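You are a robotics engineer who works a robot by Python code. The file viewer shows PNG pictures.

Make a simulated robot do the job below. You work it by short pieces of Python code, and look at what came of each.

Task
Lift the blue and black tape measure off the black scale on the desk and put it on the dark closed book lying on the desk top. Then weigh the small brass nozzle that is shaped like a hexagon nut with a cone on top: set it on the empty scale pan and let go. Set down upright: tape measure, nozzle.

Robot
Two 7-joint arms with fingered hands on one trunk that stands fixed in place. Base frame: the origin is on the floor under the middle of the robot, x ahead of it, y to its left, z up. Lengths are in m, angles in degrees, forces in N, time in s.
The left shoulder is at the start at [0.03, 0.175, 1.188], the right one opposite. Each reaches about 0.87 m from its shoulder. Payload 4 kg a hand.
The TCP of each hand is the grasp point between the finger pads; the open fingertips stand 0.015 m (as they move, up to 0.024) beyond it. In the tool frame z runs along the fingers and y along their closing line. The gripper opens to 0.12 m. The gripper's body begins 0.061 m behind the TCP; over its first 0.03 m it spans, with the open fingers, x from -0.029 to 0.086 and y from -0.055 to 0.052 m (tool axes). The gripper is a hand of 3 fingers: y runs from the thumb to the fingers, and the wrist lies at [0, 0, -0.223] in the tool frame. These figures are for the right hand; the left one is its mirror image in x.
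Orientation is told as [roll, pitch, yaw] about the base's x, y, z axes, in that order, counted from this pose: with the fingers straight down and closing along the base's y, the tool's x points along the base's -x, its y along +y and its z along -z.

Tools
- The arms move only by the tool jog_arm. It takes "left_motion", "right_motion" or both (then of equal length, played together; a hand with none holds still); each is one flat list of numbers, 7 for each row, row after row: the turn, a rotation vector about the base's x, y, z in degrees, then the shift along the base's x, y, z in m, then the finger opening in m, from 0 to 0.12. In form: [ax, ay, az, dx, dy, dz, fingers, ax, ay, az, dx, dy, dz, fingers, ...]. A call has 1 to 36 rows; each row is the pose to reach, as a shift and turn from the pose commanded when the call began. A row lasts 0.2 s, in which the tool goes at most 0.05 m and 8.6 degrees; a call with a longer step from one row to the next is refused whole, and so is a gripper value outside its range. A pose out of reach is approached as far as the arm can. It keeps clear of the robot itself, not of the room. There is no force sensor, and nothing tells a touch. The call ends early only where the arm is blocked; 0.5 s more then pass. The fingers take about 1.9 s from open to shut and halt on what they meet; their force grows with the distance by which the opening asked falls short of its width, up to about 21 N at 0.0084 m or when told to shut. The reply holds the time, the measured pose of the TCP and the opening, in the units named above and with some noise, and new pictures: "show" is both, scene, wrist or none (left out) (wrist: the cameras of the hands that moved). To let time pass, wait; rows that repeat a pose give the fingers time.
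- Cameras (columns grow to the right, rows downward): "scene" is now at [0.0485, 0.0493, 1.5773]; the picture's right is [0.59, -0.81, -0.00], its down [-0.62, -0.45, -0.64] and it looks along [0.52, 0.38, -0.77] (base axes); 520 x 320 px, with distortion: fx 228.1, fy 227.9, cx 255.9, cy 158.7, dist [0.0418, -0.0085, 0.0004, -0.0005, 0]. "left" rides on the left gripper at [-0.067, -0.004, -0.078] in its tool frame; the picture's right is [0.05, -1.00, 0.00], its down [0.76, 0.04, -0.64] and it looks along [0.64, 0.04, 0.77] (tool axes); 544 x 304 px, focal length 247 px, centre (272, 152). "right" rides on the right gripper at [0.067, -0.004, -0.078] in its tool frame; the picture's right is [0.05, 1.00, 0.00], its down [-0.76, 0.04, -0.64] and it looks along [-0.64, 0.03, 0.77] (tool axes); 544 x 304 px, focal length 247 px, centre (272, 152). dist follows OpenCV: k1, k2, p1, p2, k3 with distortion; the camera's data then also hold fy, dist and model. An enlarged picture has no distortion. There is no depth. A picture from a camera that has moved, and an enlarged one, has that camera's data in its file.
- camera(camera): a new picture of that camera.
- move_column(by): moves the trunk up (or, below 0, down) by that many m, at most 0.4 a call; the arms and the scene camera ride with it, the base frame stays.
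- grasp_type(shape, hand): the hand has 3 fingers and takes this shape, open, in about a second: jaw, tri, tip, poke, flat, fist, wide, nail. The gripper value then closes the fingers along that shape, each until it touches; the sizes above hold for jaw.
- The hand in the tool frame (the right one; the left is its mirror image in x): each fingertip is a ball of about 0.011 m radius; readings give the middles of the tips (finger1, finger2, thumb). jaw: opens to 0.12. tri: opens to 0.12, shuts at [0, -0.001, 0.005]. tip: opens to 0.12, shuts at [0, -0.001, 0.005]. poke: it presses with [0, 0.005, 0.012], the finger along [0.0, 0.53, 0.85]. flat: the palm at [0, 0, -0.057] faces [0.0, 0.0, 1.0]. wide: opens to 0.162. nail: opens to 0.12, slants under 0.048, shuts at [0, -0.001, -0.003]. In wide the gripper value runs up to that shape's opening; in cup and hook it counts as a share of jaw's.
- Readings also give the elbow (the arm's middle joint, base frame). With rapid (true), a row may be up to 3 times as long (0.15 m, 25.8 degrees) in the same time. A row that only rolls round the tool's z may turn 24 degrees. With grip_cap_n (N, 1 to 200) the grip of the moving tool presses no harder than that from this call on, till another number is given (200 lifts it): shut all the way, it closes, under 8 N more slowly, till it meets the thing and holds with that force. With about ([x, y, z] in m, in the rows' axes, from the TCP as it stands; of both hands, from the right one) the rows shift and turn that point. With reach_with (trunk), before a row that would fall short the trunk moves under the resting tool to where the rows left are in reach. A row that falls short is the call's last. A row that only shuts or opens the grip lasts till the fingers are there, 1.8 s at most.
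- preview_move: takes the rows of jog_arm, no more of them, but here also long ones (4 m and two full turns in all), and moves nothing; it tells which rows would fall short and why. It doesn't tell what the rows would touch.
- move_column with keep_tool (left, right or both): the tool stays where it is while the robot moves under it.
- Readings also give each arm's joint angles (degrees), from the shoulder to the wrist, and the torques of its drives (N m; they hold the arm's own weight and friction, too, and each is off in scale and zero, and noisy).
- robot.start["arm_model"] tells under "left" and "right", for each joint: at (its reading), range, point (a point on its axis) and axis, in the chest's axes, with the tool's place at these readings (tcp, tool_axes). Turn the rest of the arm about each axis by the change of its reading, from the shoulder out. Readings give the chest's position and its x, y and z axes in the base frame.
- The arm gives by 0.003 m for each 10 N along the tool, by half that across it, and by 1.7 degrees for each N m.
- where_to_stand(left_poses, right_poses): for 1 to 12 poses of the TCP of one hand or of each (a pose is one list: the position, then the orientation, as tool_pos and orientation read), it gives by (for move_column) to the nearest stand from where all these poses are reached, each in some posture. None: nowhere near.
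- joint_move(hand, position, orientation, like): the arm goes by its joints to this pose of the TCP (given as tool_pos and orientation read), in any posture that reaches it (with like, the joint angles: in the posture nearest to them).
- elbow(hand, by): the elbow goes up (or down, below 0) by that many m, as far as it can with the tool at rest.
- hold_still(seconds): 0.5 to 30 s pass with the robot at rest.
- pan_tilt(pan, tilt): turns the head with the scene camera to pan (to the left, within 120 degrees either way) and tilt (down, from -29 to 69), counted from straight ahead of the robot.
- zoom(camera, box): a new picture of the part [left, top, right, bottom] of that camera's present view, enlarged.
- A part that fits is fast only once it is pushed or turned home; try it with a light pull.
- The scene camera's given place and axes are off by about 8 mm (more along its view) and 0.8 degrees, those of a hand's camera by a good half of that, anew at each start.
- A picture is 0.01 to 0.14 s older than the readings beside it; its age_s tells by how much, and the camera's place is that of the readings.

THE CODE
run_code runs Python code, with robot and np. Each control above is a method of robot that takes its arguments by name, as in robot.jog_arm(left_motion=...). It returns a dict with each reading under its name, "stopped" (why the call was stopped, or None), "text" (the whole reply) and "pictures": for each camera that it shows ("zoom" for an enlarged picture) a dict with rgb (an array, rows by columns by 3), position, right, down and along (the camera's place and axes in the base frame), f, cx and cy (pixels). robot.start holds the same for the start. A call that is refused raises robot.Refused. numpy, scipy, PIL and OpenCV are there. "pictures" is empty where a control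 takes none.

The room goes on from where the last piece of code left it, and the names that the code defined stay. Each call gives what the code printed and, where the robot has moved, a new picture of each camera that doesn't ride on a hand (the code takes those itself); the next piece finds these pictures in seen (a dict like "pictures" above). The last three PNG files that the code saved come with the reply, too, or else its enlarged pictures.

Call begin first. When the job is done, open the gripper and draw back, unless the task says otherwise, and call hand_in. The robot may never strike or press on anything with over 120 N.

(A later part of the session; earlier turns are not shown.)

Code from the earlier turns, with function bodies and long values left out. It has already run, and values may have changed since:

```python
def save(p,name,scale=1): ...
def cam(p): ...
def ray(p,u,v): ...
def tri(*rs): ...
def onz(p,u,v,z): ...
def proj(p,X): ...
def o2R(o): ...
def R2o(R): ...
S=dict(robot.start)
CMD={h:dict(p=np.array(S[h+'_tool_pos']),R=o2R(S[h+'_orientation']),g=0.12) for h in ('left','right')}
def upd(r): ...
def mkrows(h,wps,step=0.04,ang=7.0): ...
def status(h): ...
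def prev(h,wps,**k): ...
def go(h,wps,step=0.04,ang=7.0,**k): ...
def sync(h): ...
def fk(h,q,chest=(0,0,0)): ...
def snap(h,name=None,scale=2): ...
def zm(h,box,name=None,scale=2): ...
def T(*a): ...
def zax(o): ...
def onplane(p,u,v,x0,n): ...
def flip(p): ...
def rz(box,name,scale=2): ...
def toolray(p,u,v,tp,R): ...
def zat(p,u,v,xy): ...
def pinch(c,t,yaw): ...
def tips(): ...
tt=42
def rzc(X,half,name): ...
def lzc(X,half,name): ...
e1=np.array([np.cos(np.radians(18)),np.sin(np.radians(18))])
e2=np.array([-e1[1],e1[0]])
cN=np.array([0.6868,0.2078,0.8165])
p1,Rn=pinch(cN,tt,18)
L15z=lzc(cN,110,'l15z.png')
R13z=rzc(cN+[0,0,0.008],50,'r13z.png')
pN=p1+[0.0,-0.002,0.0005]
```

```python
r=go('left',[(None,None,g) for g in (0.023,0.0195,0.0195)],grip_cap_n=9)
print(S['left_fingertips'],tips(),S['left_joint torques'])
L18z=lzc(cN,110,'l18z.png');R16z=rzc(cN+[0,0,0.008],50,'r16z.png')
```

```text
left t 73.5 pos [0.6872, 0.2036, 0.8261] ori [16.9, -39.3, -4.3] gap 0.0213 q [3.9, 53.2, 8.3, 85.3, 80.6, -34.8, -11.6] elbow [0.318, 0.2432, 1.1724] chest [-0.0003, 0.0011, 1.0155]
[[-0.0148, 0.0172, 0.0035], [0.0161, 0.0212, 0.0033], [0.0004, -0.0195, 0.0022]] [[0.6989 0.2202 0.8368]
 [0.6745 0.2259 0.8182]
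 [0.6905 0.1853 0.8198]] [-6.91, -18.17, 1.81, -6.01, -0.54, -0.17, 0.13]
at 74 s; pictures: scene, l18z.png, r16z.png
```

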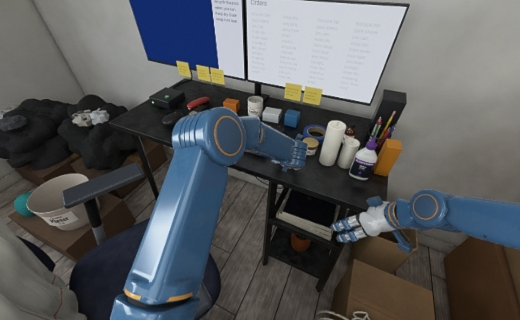

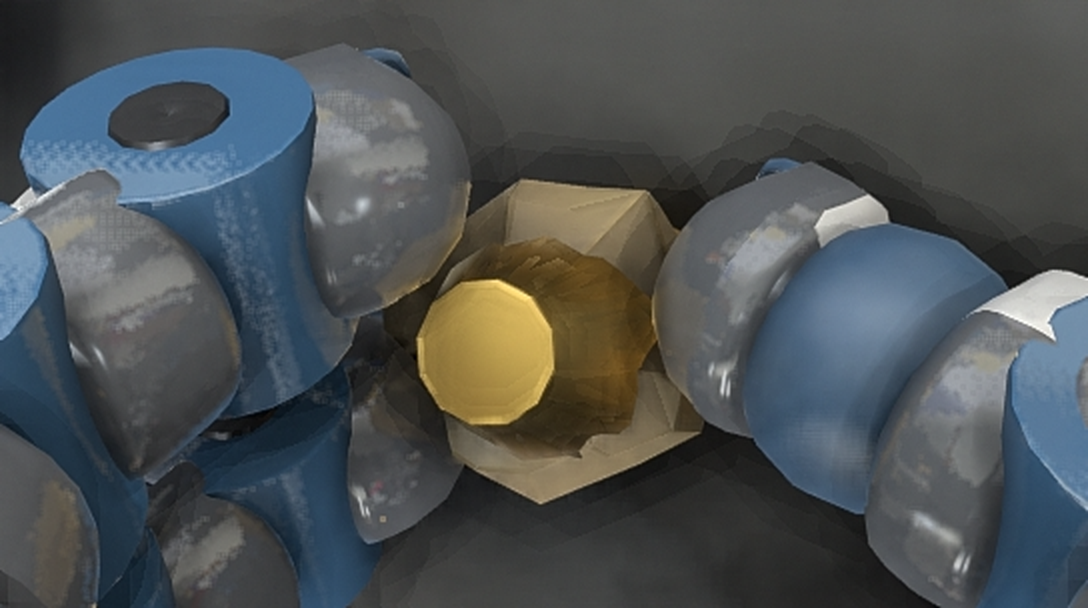

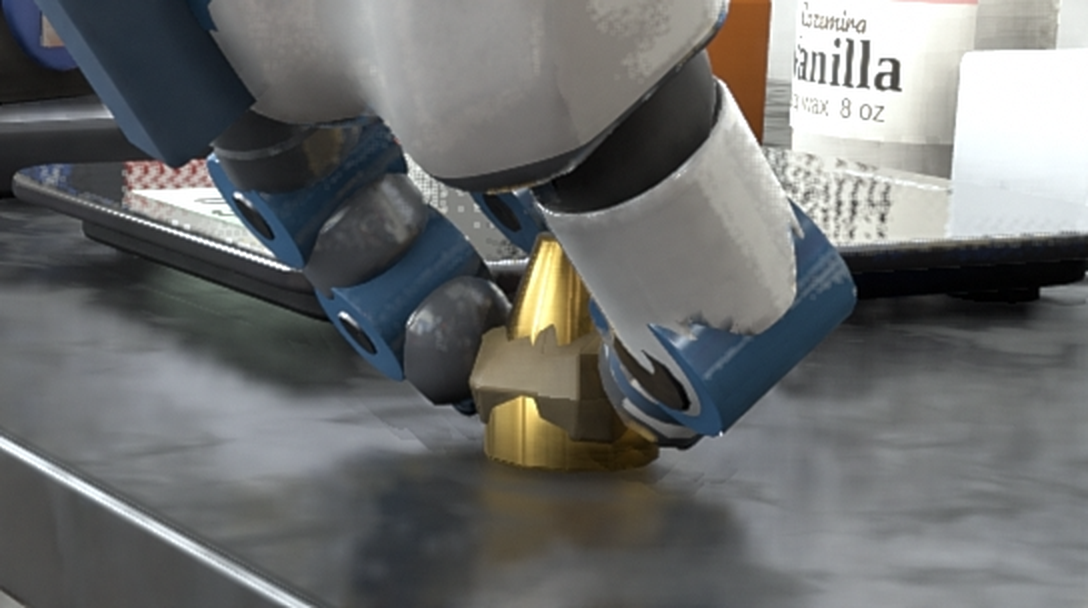

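```python
r=go('left',[(pN+[0,0,0.006],None,None),(None,None,None)],step=0.002)
r=upd(robot.hold_still(seconds=1))
print(S['left_fingertips'],tips(),S['left_finger_gap'])
L19z=lzc(cN+[0,0,0.006],110,'l19z.png');R17z=rzc(cN+[0,0,0.008],50,'r17z.png')
```

```text
left t 74.6 pos [0.6898, 0.2041, 0.8307] ori [16.8, -39.3, -4.3] gap 0.0199 q [3.8, 52.7, 8.6, 85.0, 81.8, -35.0, -12.9] elbow [0.3172, 0.2457, 1.172] chest [-0.0003, 0.0011, 1.0155]
[[-0.0149, 0.0198, 0.0038], [0.0154, 0.0203, 0.0053], [-0.0001, -0.0218, 0.004]] [[0.7014 0.2234 0.8416]
 [0.6789 0.226  0.8214]
 [0.6947 0.1841 0.8227]] 0.0199
at 76 s; pictures: scene, l19z.png, r17z.png
```

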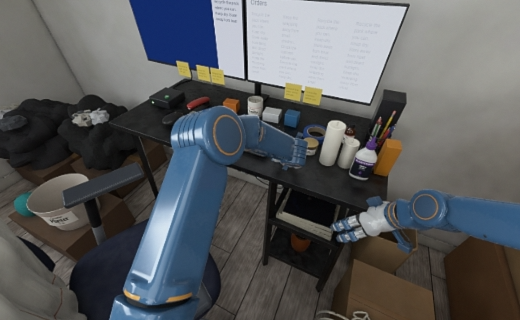

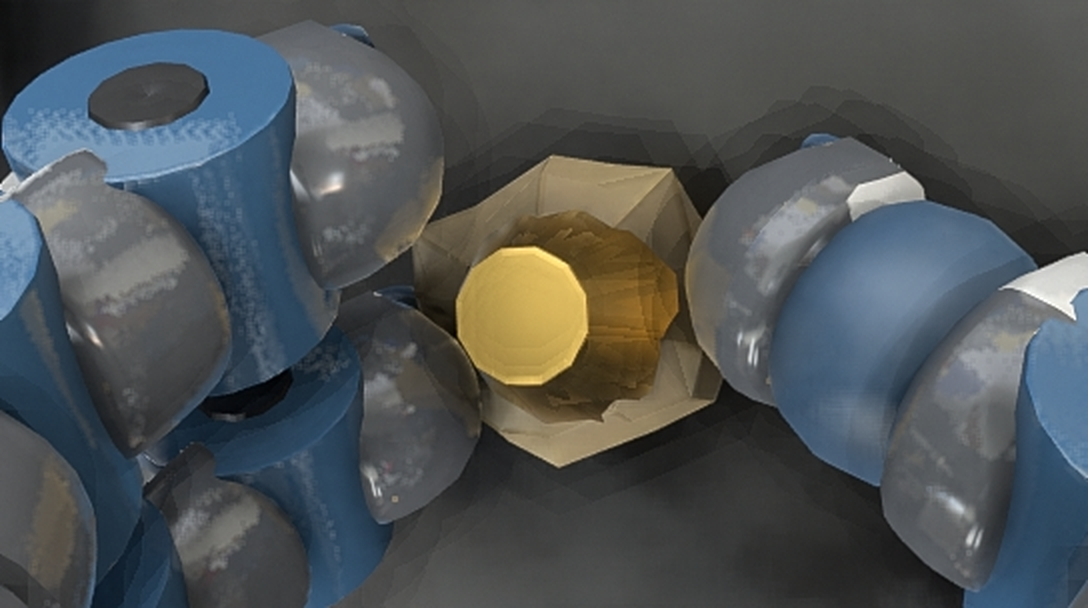

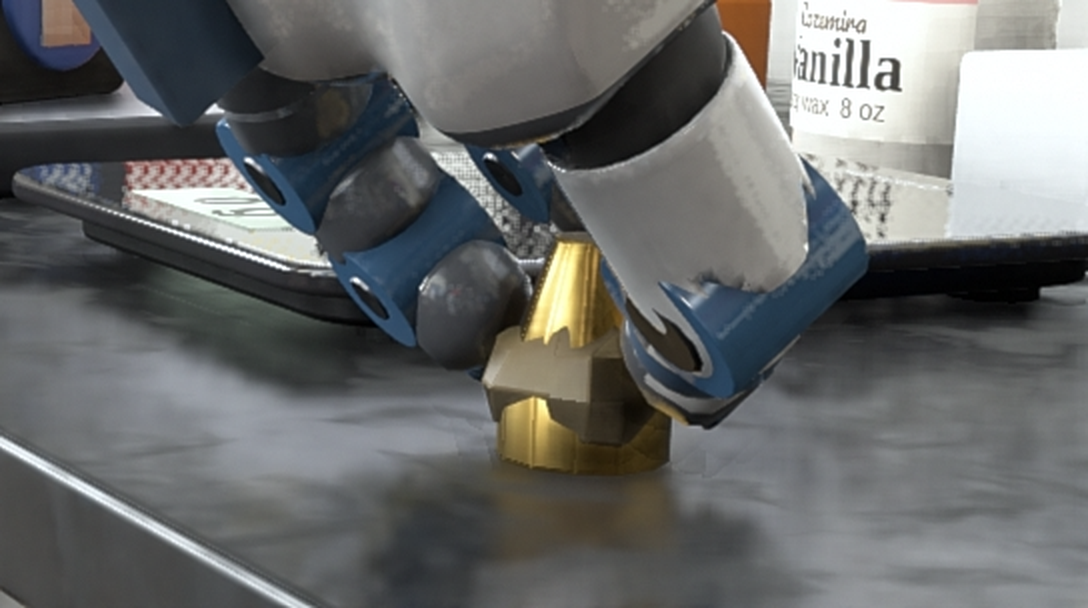

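```python
r=go('left',[(None,None,0.028),(None,None,0.035),(None,None,0.035)])
pN2=pN+np.array([0.0028,0.0008,-0.001])
r=go('left',[(pN2,None,None),(None,None,None)],step=0.002)
print(S['left_fingertips'],tips(),S['left_joint torques'])
L20z=lzc(cN,110,'l20z.png');R18z=rzc(cN+[0,0,0.008],50,'r18z.png')
```

```text
left t 76.8 pos [0.6897, 0.2042, 0.8305] ori [16.9, -39.3, -4.3] gap 0.0357 q [3.8, 52.7, 8.6, 85.0, 81.8, -35.0, -12.9] elbow [0.3172, 0.2457, 1.172] chest [-0.0003, 0.0011, 1.0155]
left t 78.0 pos [0.6912, 0.2047, 0.8248] ori [16.9, -39.3, -4.3] gap 0.0358 q [3.9, 53.6, 8.4, 84.2, 81.4, -34.7, -12.6] elbow [0.3222, 0.2467, 1.1669] chest [-0.0003, 0.0011, 1.0155]
[[-0.015, 0.0278, 0.0043], [0.0149, 0.0286, 0.004], [0.0, -0.0287, 0.0024]] [[0.7024 0.2318 0.8374]
 [0.679  0.2342 0.8188]
 [0.6959 0.1775 0.8166]] [-6.27, -17.87, 1.82, -6.15, -0.42, -0.09, -0.02]
at 78 s; pictures: scene, l20z.png, r18z.png
```

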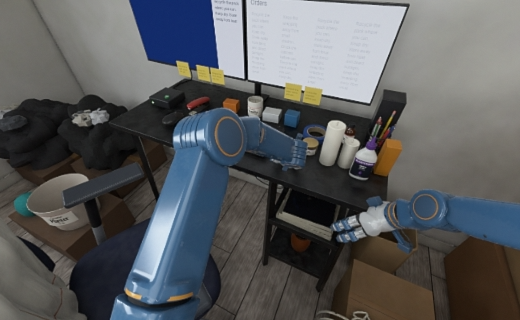

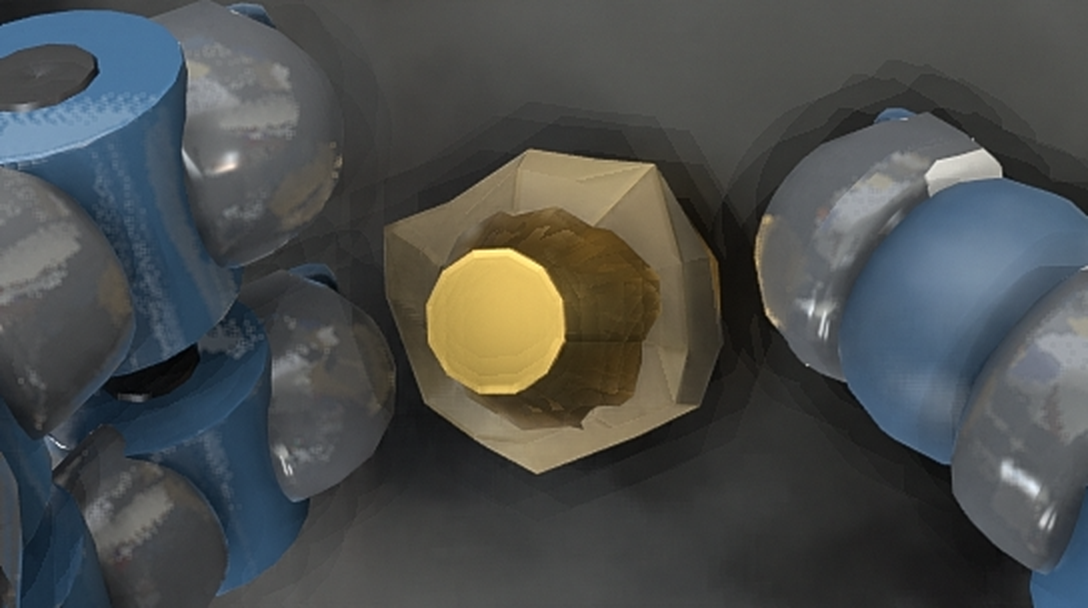

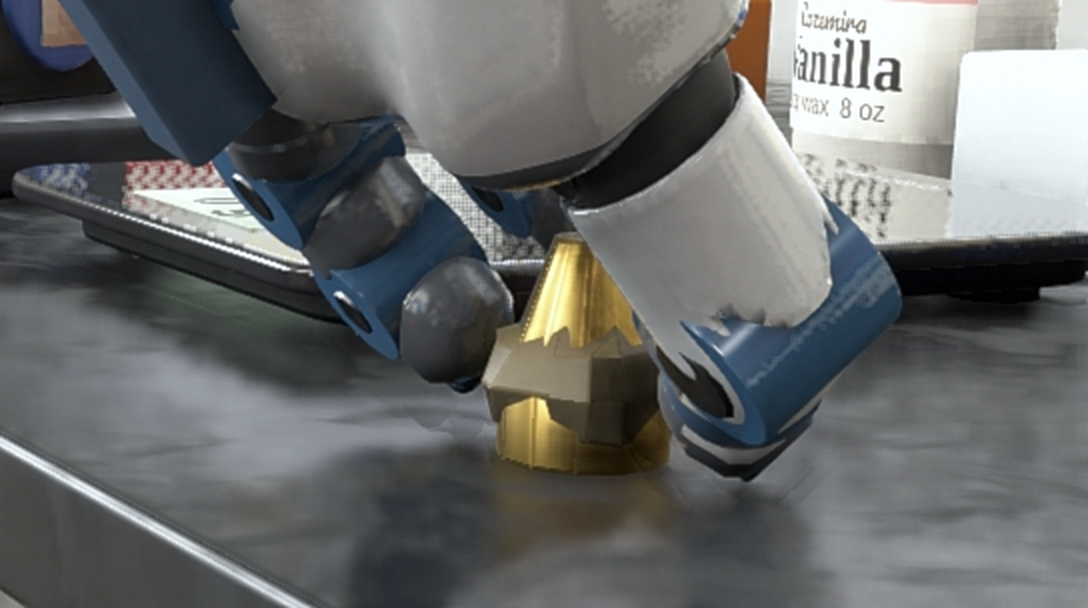

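```python
r=go('left',[(None,None,0.031),(None,None,0.027)],grip_cap_n=14)
pN3=pN2+np.array([0,0,-0.002])
r=go('left',[(pN3,None,None),(None,None,None)],step=0.001)
print(S['left_fingertips'],tips(),S['left_joint torques'])
R19z=rzc(cN+[0,0,0.008],50,'r19z.png')
r=go('left',[(None,None,g) for g in (0.023,0.019,0.015,0.011,0.011)])
print(S['left_fingertips'],tips(),S['left_joint torques'])
L21z=lzc(cN,110,'l21z.png');R20z=rzc(cN+[0,0,0.008],50,'r20z.png')
```

```text
left t 79.5 pos [0.6913, 0.2046, 0.8249] ori [16.9, -39.3, -4.3] gap 0.0272 q [3.9, 53.6, 8.4, 84.2, 81.4, -34.7, -12.6] elbow [0.3222, 0.2467, 1.1669] chest [-0.0003, 0.0011, 1.0155]
left t 80.3 pos [0.6916, 0.2036, 0.8241] ori [16.8, -39.4, -4.3] gap 0.0263 q [3.9, 53.8, 8.3, 84.2, 81.1, -34.7, -12.2] elbow [0.3204, 0.2487, 1.1688] chest [-0.0004, 0.0011, 1.0155]
[[-0.0146, 0.0249, 0.0052], [0.0151, 0.0239, 0.0047], [0.0005, -0.0252, 0.0035]] [[0.7033 0.2281 0.8351]
 [0.6803 0.2288 0.8164]
 [0.6962 0.1801 0.8156]] [-7.13, -18.42, 1.86, -5.14, -0.51, -0.12, 0.1]
left t 82.0 pos [0.6913, 0.2033, 0.8244] ori [16.9, -39.3, -4.3] gap 0.0222 q [3.9, 53.8, 8.4, 84.2, 81.1, -34.7, -12.3] elbow [0.3205, 0.2453, 1.1696] chest [-0.0005, 0.001, 1.0155]
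[[-0.0155, 0.0133, 0.0018], [0.0154, 0.0209, 0.0037], [-0.0004, -0.0192, 0.0008]] [[0.7029 0.2157 0.8359]
 [0.6794 0.2253 0.8166]
 [0.6943 0.1849 0.8197]] [-6.22, -17.24, 1.34, -5.36, -0.47, -0.16, 0.11]
at 82 s; pictures: scene, r19z.png, l21z.png, r20z.png
```

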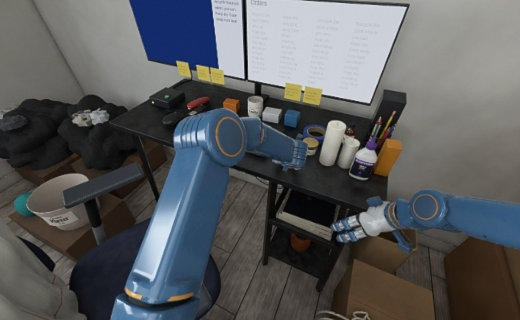

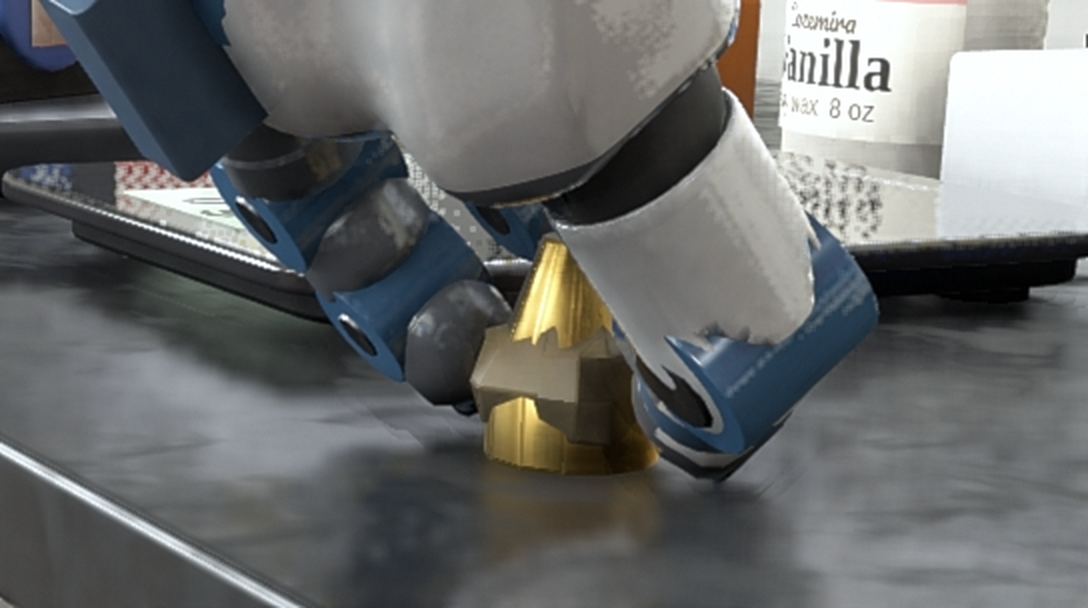

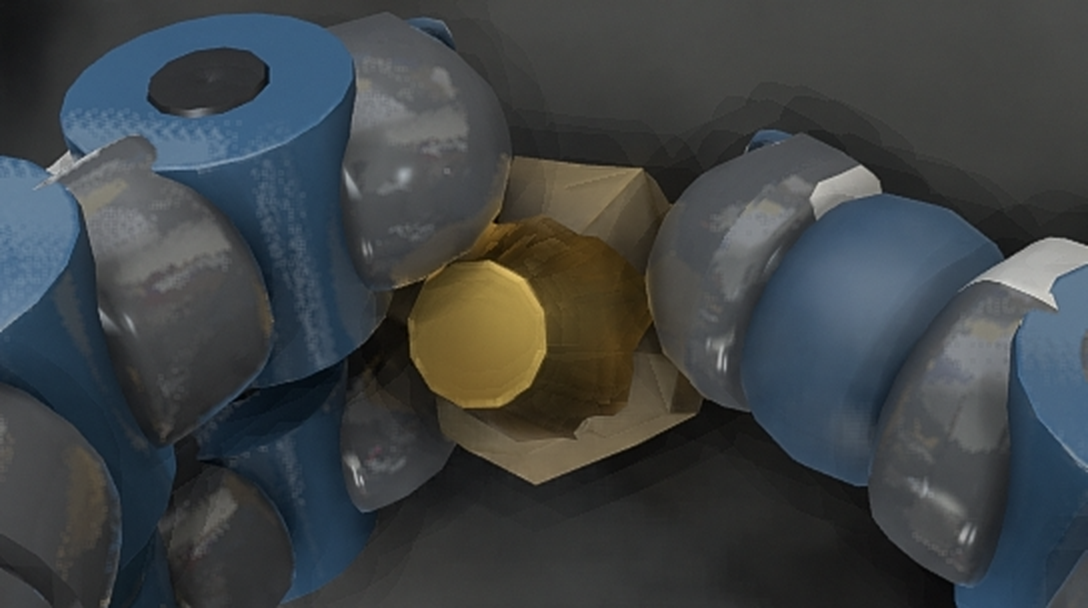

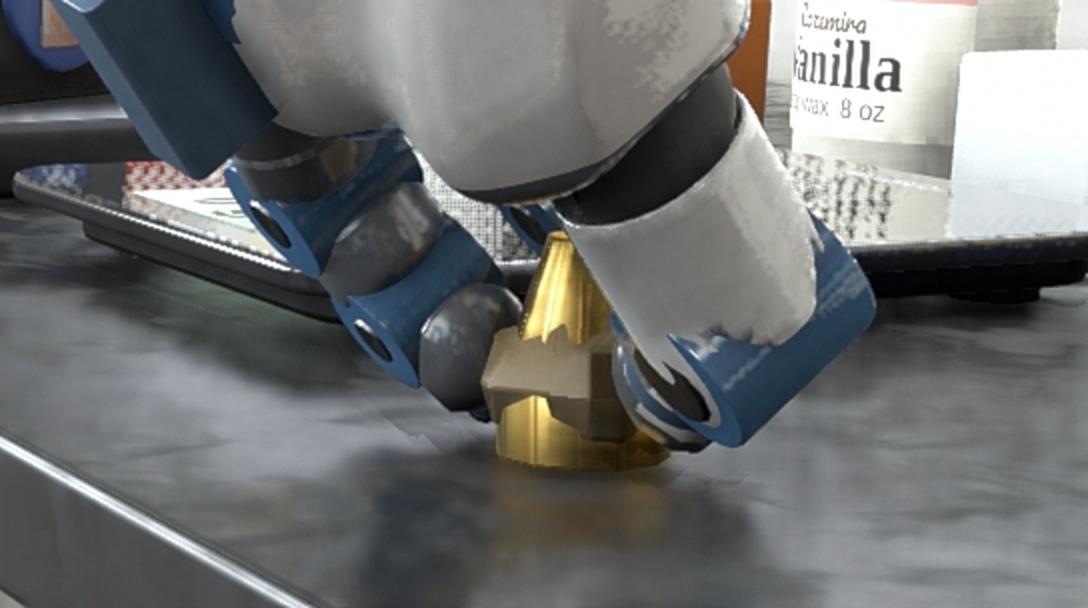

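```python
r=go('left',[(pN3+[0,0,0.008],None,None),(None,None,None)],step=0.002)
r=upd(robot.hold_still(seconds=1))
print(S['left_fingertips'],tips(),S['left_finger_gap'])
L22z=lzc(cN+[0,0,0.008],110,'l22z.png');R21z=rzc(cN+[0,0,0.008],50,'r21z.png')
```

```text
left t 83.5 pos [0.6917, 0.2052, 0.831] ori [17.0, -39.4, -4.4] gap 0.0183 q [3.8, 53.1, 8.6, 84.3, 82.2, -34.9, -13.5] elbow [0.3167, 0.2493, 1.1733] chest [-0.0005, 0.001, 1.0155]
[[-0.0154, 0.0113, 0.0011], [0.0153, 0.0157, 0.004], [0.0001, -0.0156, 0.0011]] [[0.7028 0.2157 0.8429]
 [0.6805 0.2225 0.8223]
 [0.6938 0.1906 0.827 ]] 0.0166
at 84 s; pictures: scene, l22z.png, r21z.png
```

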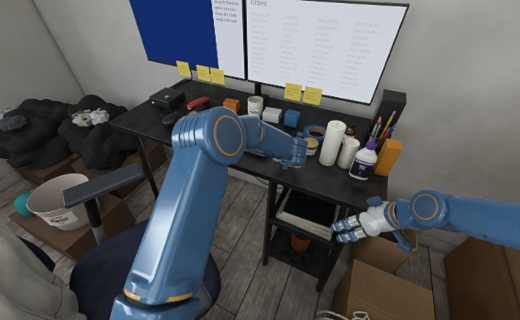

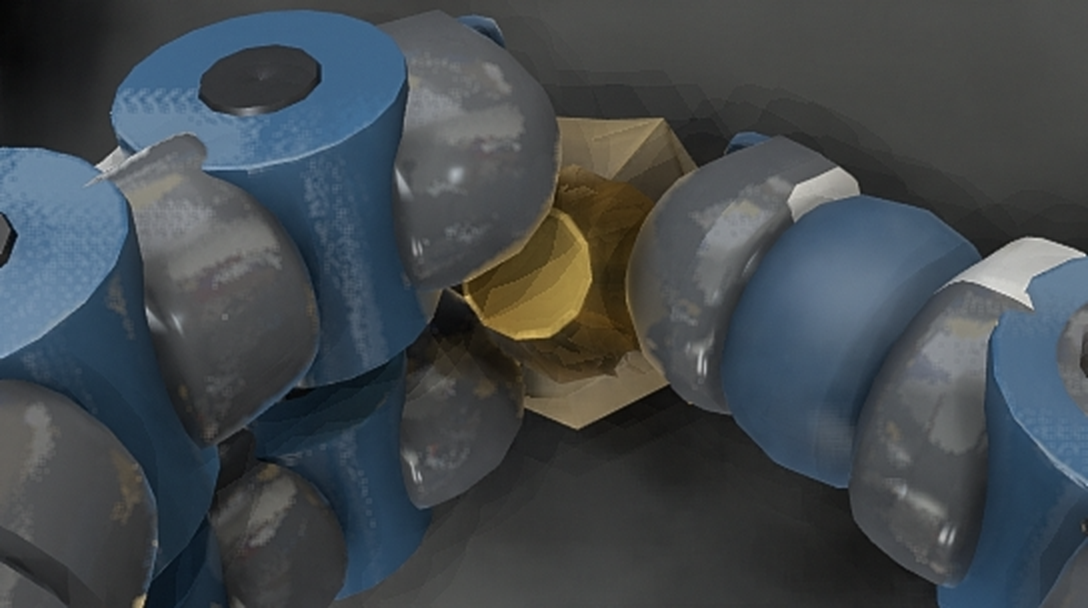

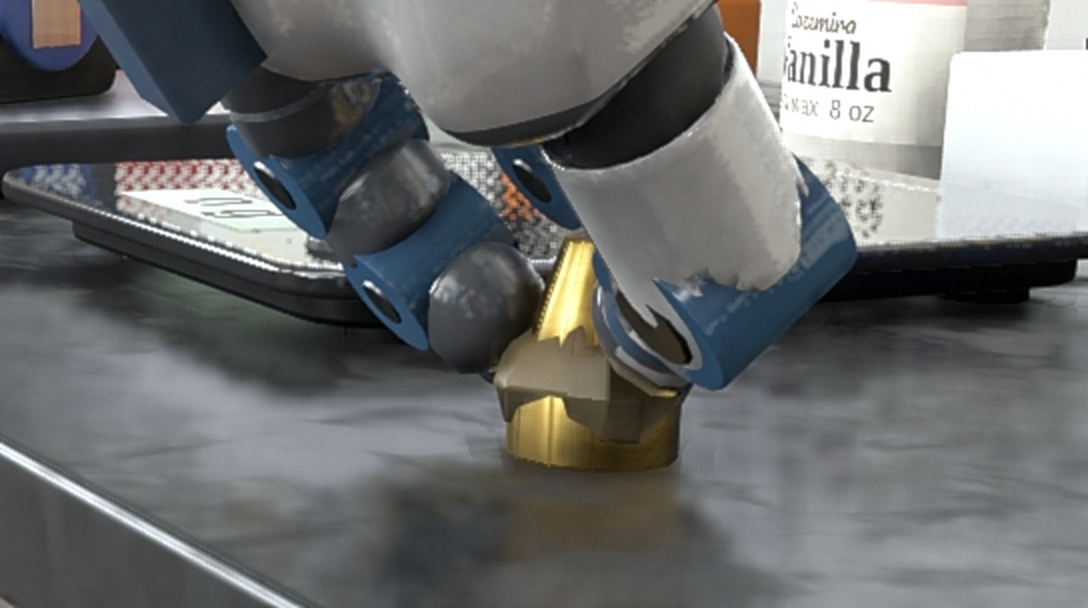

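```python
print('cam top L20z',onz(L20z,496/2,321/2,0.8344),'L15z',onz(L15z,505/2,345/2,0.8344),'L22z',onz(L22z,528/2,274/2,0.8344))
r=go('left',[(None,None,0.02),(None,None,0.03),(None,None,0.042),(None,None,0.042)])
A=np.array([0.0,-0.0195,0.0012]);B=np.array([0.0154,0.0209,0.0037])
ey=(B-A)/np.linalg.norm(B-A);ez=np.array([0,0,1.])-ey*ey[2];ez/=np.linalg.norm(ez);ex=np.cross(ey,ez)
RPT=np.stack([ex,ey,ez],1);CP=(A+B)/2
tt=34
cN=np.array([0.690,0.2068,0.8145])
p1,Rn=pinch(cN,tt,18);print(p1,R2o(Rn))
r=go('left',[(CMD['left']['p']+[0,0,0.008],None,None),(p1+[0,0,0.014],Rn,None),(None,None,None)],step=0.004,ang=3)
print(S['left_fingertips'],tips(),S['left_joint torques'])
L23z=lzc(cN,110,'l23z.png');R22z=rzc(cN+[0,0,0.008],50,'r22z.png')
```

```text
cam top L20z [0.6867 0.207  0.8344] L15z [0.6841 0.2065 0.8344] L22z [0.6901 0.2066 0.8344]
left t 86.4 pos [0.6921, 0.2057, 0.8306] ori [16.7, -39.4, -4.4] gap 0.0415 q [3.9, 53.1, 8.6, 84.2, 82.3, -34.9, -13.6] elbow [0.3167, 0.2493, 1.1733] chest [-0.0003, 0.0011, 1.0155]
[0.69537147 0.20483101 0.82024916] [ 16.41936321 -30.36267413  -6.33799233]
left t 87.9 pos [0.6955, 0.2053, 0.8355] ori [16.6, -30.4, -6.3] gap 0.0413 q [6.3, 55.3, 14.6, 75.4, 100.9, -41.5, -39.2] elbow [0.3215, 0.2498, 1.1586] chest [-0.0004, 0.0011, 1.0155]
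[[-0.0151, 0.0319, 0.0047], [0.0154, 0.0309, 0.0052], [0.0005, -0.0331, 0.0031]] [[0.7096 0.2358 0.8471]
 [0.6838 0.2379 0.831 ]
 [0.6979 0.174  0.8245]] [-7.42, -18.89, 1.82, -6.36, -0.6, 0.29, 0.17]
at 88 s; pictures: scene, l23z.png, r22z.png
```

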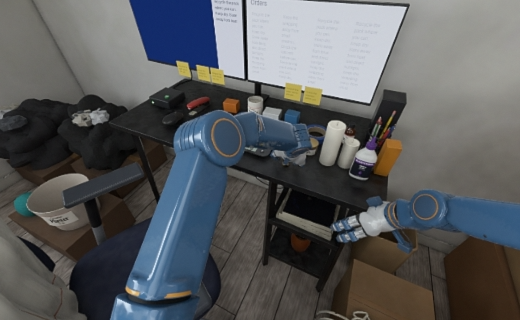

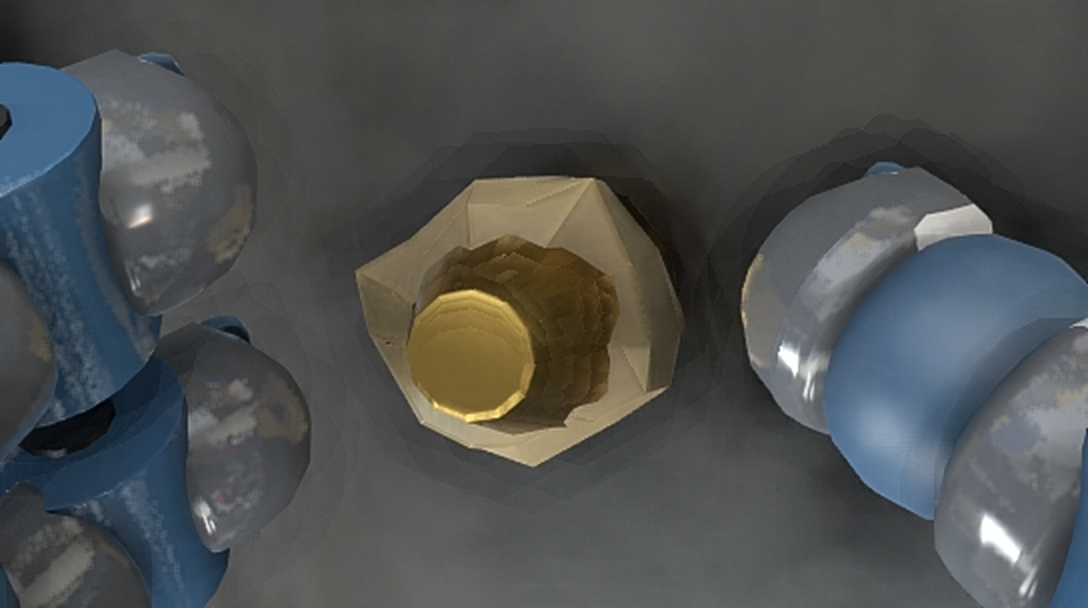

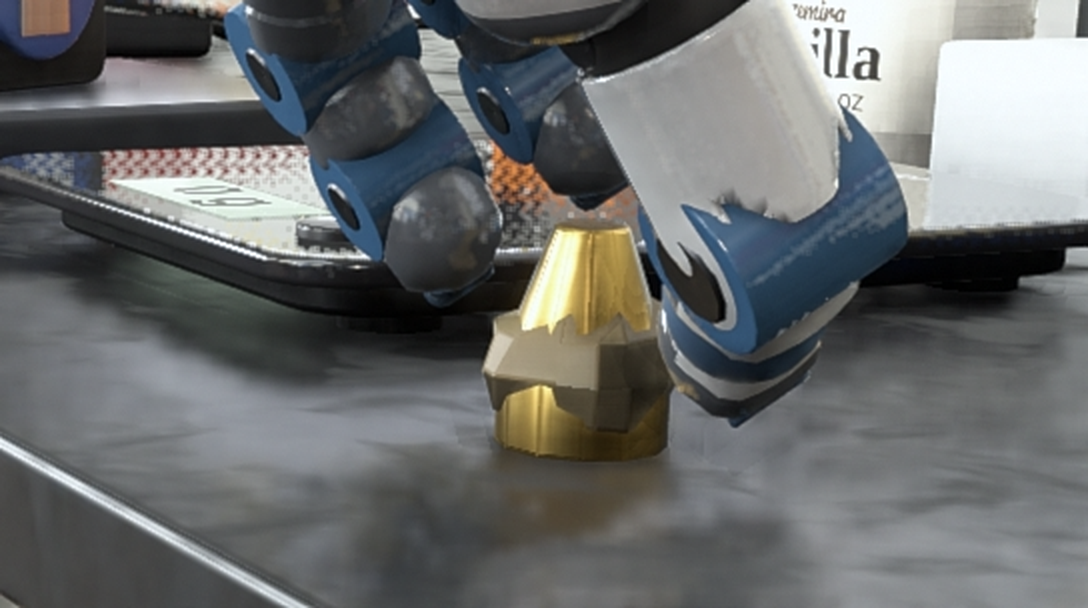

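```python
X=onz(L23z,471/2,355/2,0.8344);print(X)
cN=np.array([X[0]+0.001,X[1]+0.0016,0.8145]);p1,Rn=pinch(cN,tt,18);print(p1)
r=go('left',[(p1+[0,0,0.009],None,0.037),(p1+[0,0,0.003],None,0.033),(None,None,None)],step=0.003)
print(S['left_fingertips'],tips(),S['left_joint torques'])
L24z=lzc(cN,110,'l24z.png');R23z=rzc(cN+[0,0,0.008],50,'r23z.png')
```

```text
[0.6889 0.2085 0.8344]
[0.69527147 0.20813101 0.82024916]
left t 89.4 pos [0.6945, 0.2071, 0.8244] ori [16.6, -30.4, -6.3] gap 0.0347 q [6.6, 56.0, 13.9, 75.7, 99.8, -40.4, -37.9] elbow [0.3265, 0.2517, 1.1552] chest [-0.0003, 0.0011, 1.0155]
[[-0.0152, 0.0247, 0.0041], [0.015, 0.0266, 0.0035], [0.0003, -0.027, 0.0016]] [[0.7087 0.2305 0.8348]
 [0.6824 0.2351 0.8205]
 [0.6961 0.1814 0.8163]] [-7.1, -18.87, 2.06, -6.6, -0.49, 0.12, 0.15]
at 89 s; pictures: scene, l24z.png, r23z.png
```

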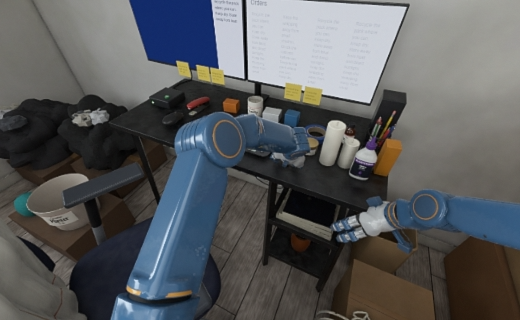

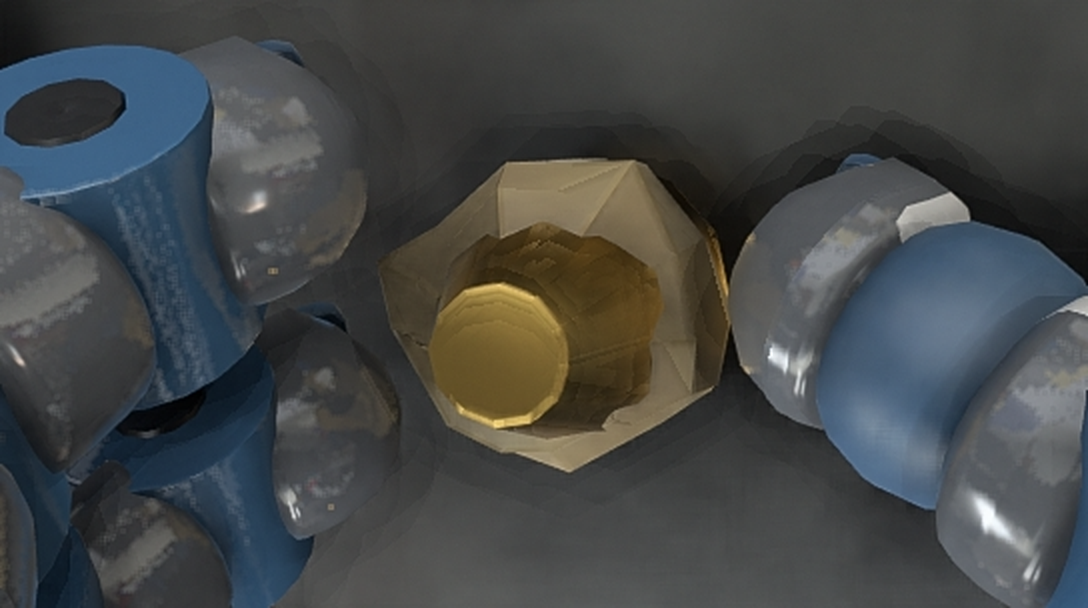

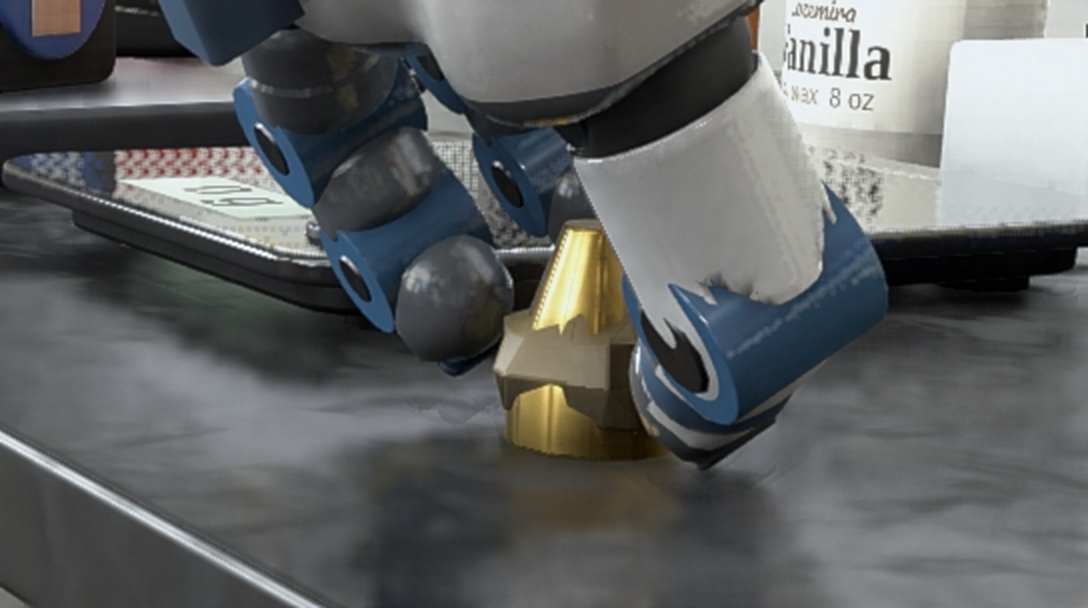

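```python
r=upd(robot.hold_still(seconds=0.5));print(S['left_finger_gap'],S['left_fingertips'])
E1=np.array([*e1,0]);E2=np.array([*e2,0])
pQ=p1+0.0035*E1-0.001*E2
r=go('left',[(p1+[0,0,0.004],None,0.037),(None,None,None),(pQ+[0,0,0.004],None,None),(None,None,None)],step=0.002)
print(S['left_fingertips'],tips(),S['left_joint torques'])
L25z=lzc(cN,110,'l25z.png');R24z=rzc(cN+[0,0,0.008],50,'r24z.png')
```

```text
0.0323 [[-0.0154, 0.026, 0.0042], [0.015, 0.0266, 0.0035], [0.0004, -0.0275, 0.003]]
left t 91.0 pos [0.6971, 0.206, 0.8262] ori [16.4, -30.6, -6.3] gap 0.0385 q [6.7, 56.4, 14.3, 74.7, 100.4, -40.6, -39.0] elbow [0.325, 0.2525, 1.1539] chest [-0.0007, 0.001, 1.0155]
[[-0.0152, 0.029, 0.005], [0.0151, 0.0294, 0.0052], [-0.0005, -0.0323, 0.0032]] [[0.7116 0.2338 0.8369]
 [0.6858 0.2371 0.8214]
 [0.7004 0.1754 0.816 ]] [-6.33, -17.55, 2.27, -5.5, -0.37, 0.22, 0.11]
at 91 s; pictures: scene, l25z.png, r24z.png
```

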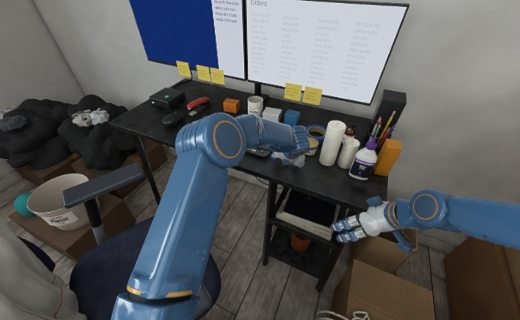

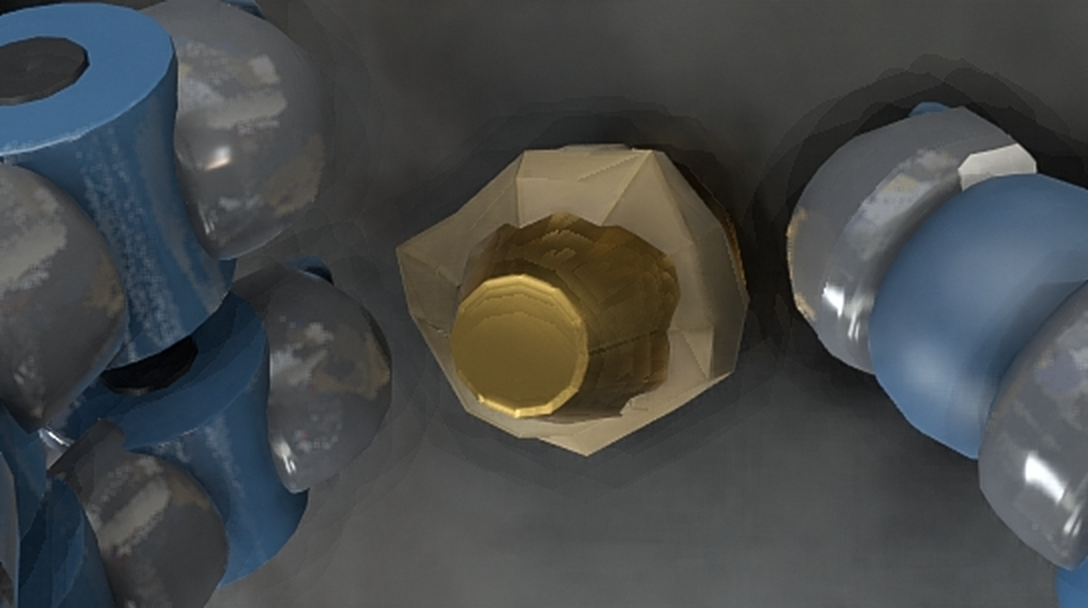

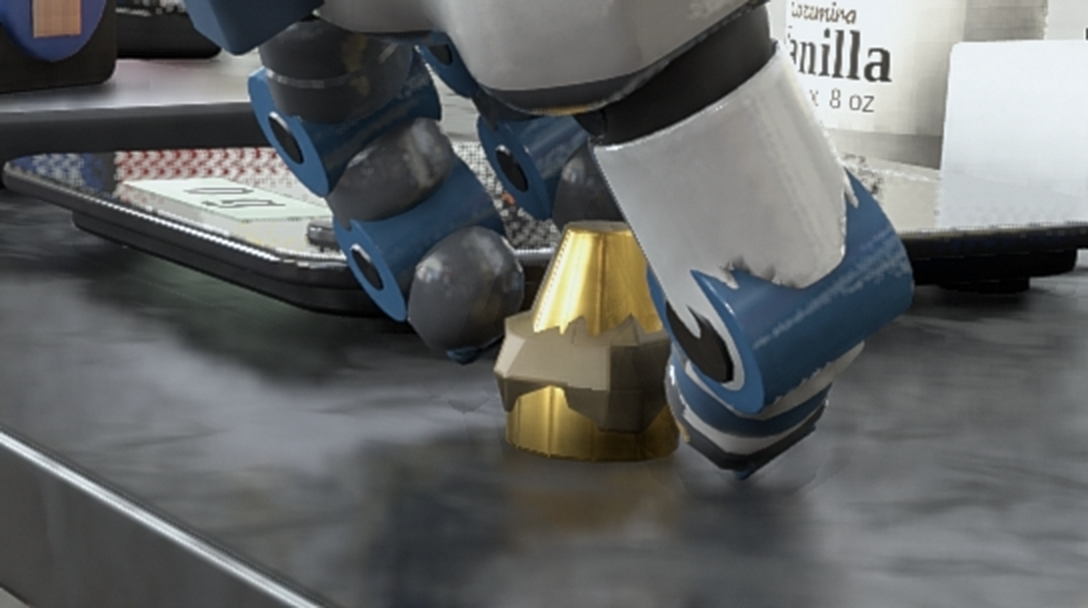

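```python
r=go('left',[(pQ+[0,0,0.002],None,0.033),(pQ+[0,0,0.0],None,0.030),(pQ+[0,0,-0.002],None,0.027),(pQ+[0,0,-0.003],None,0.027),(None,None,None)],grip_cap_n=20)
print(S['left_fingertips'],tips(),S['left_joint torques'])
R25z=rzc(cN+[0,0,0.008],50,'r25z.png')
r=go('left',[(None,None,g) for g in (0.023,0.019,0.015,0.010,0.010)])
r=upd(robot.hold_still(seconds=1))
print(S['left_finger_gap'],S['left_fingertips'],tips(),S['left_joint torques'])
L26z=lzc(cN,110,'l26z.png');R26z=rzc(cN+[0,0,0.008],50,'r26z.png')
```

```text
left t 92.5 pos [0.698, 0.2083, 0.8218] ori [16.6, -30.6, -6.5] gap 0.0273 q [6.7, 57.1, 13.9, 74.2, 99.8, -40.3, -38.5] elbow [0.3277, 0.2493, 1.1497] chest [-0.0009, 0.0009, 1.0155]
[[-0.0147, 0.0202, 0.003], [0.015, 0.0219, 0.0032], [0.0002, -0.021, 0.0008]] [[0.7114 0.2271 0.8318]
 [0.686  0.2317 0.8169]
 [0.699  0.1882 0.8159]] [-5.44, -15.82, 1.62, -4.08, -0.3, 0.11, 0.09]
left t 93.6 pos [0.6982, 0.2081, 0.8216] ori [16.7, -30.6, -6.6] gap 0.023 q [6.7, 57.1, 13.9, 74.2, 99.8, -40.4, -38.5] elbow [0.3305, 0.2511, 1.1481] chest [-0.0008, 0.0009, 1.0155]
0.0222 [[-0.0155, 0.0115, 0.0], [0.016, 0.022, 0.0041], [-0.0002, -0.0187, 0.0007]] [[0.711  0.218  0.8326]
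 [0.6858 0.2322 0.8158]
 [0.6994 0.1904 0.8167]] [-5.41, -15.23, 1.41, -3.92, -0.2, 0.06, 0.17]
at 95 s; pictures: scene, r25z.png, l26z.png, r26z.png
```

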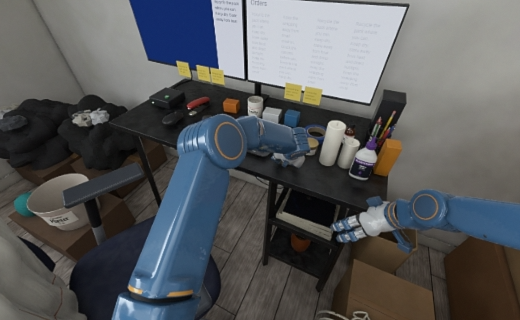

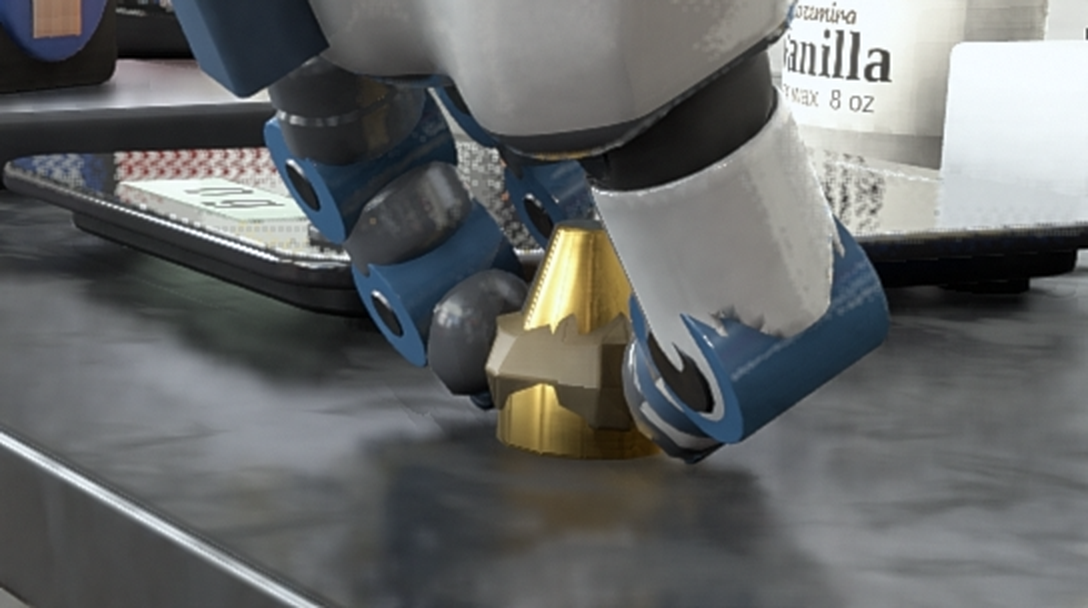

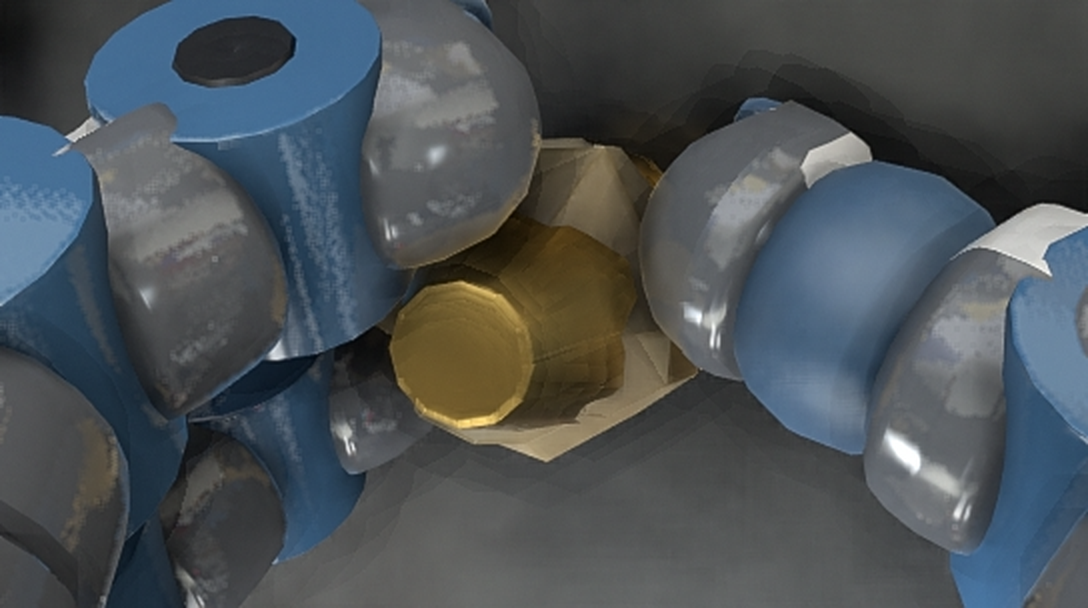

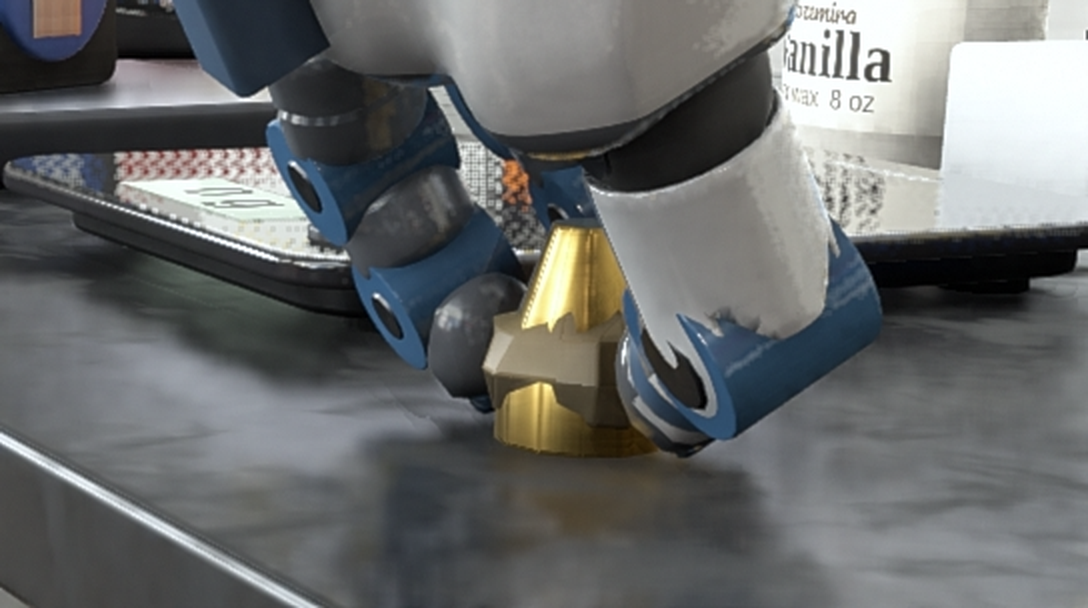

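```python
r=go('left',[(pQ+[0,0,0.009],None,None),(None,None,None)],step=0.004)
print(S['left_finger_gap'],S['left_fingertips'],tips(),S['left_joint torques'])
R27z=rzc(cN+[0,0,0.008],50,'r27z.png')
r=upd(robot.hold_still(seconds=1))
print(S['left_finger_gap'],S['left_fingertips'],tips(),S['left_joint torques'])
L27z=lzc(cN+[0,0,0.008],110,'l27z.png');R28z=rzc(cN+[0,0,0.008],50,'r28z.png')
```

```text
left t 95.9 pos [0.6973, 0.2077, 0.8285] ori [16.5, -30.5, -6.4] gap 0.0174 q [6.7, 56.2, 14.6, 74.3, 100.8, -41.2, -39.7] elbow [0.3239, 0.251, 1.1544] chest [-0.0004, 0.001, 1.0155]
0.0174 [[-0.0154, 0.0096, -0.0009], [0.0158, 0.0173, 0.0031], [-0.0001, -0.015, 0.0001]] [[0.7097 0.2153 0.8394]
 [0.6847 0.2267 0.8222]
 [0.698  0.1932 0.8248]] [-6.67, -18.91, 1.97, -5.36, -0.47, 0.18, 0.15]
0.0157 [[-0.0147, 0.0094, 0.0003], [0.0165, 0.0157, 0.0036], [-0.0001, -0.0162, 0.0005]] [[0.7098 0.2154 0.8384]
 [0.6846 0.2252 0.8214]
 [0.6983 0.192  0.8246]] [-6.49, -17.89, 1.68, -5.25, -0.48, 0.23, 0.14]
at 97 s; pictures: scene, r27z.png, l27z.png, r28z.png
```

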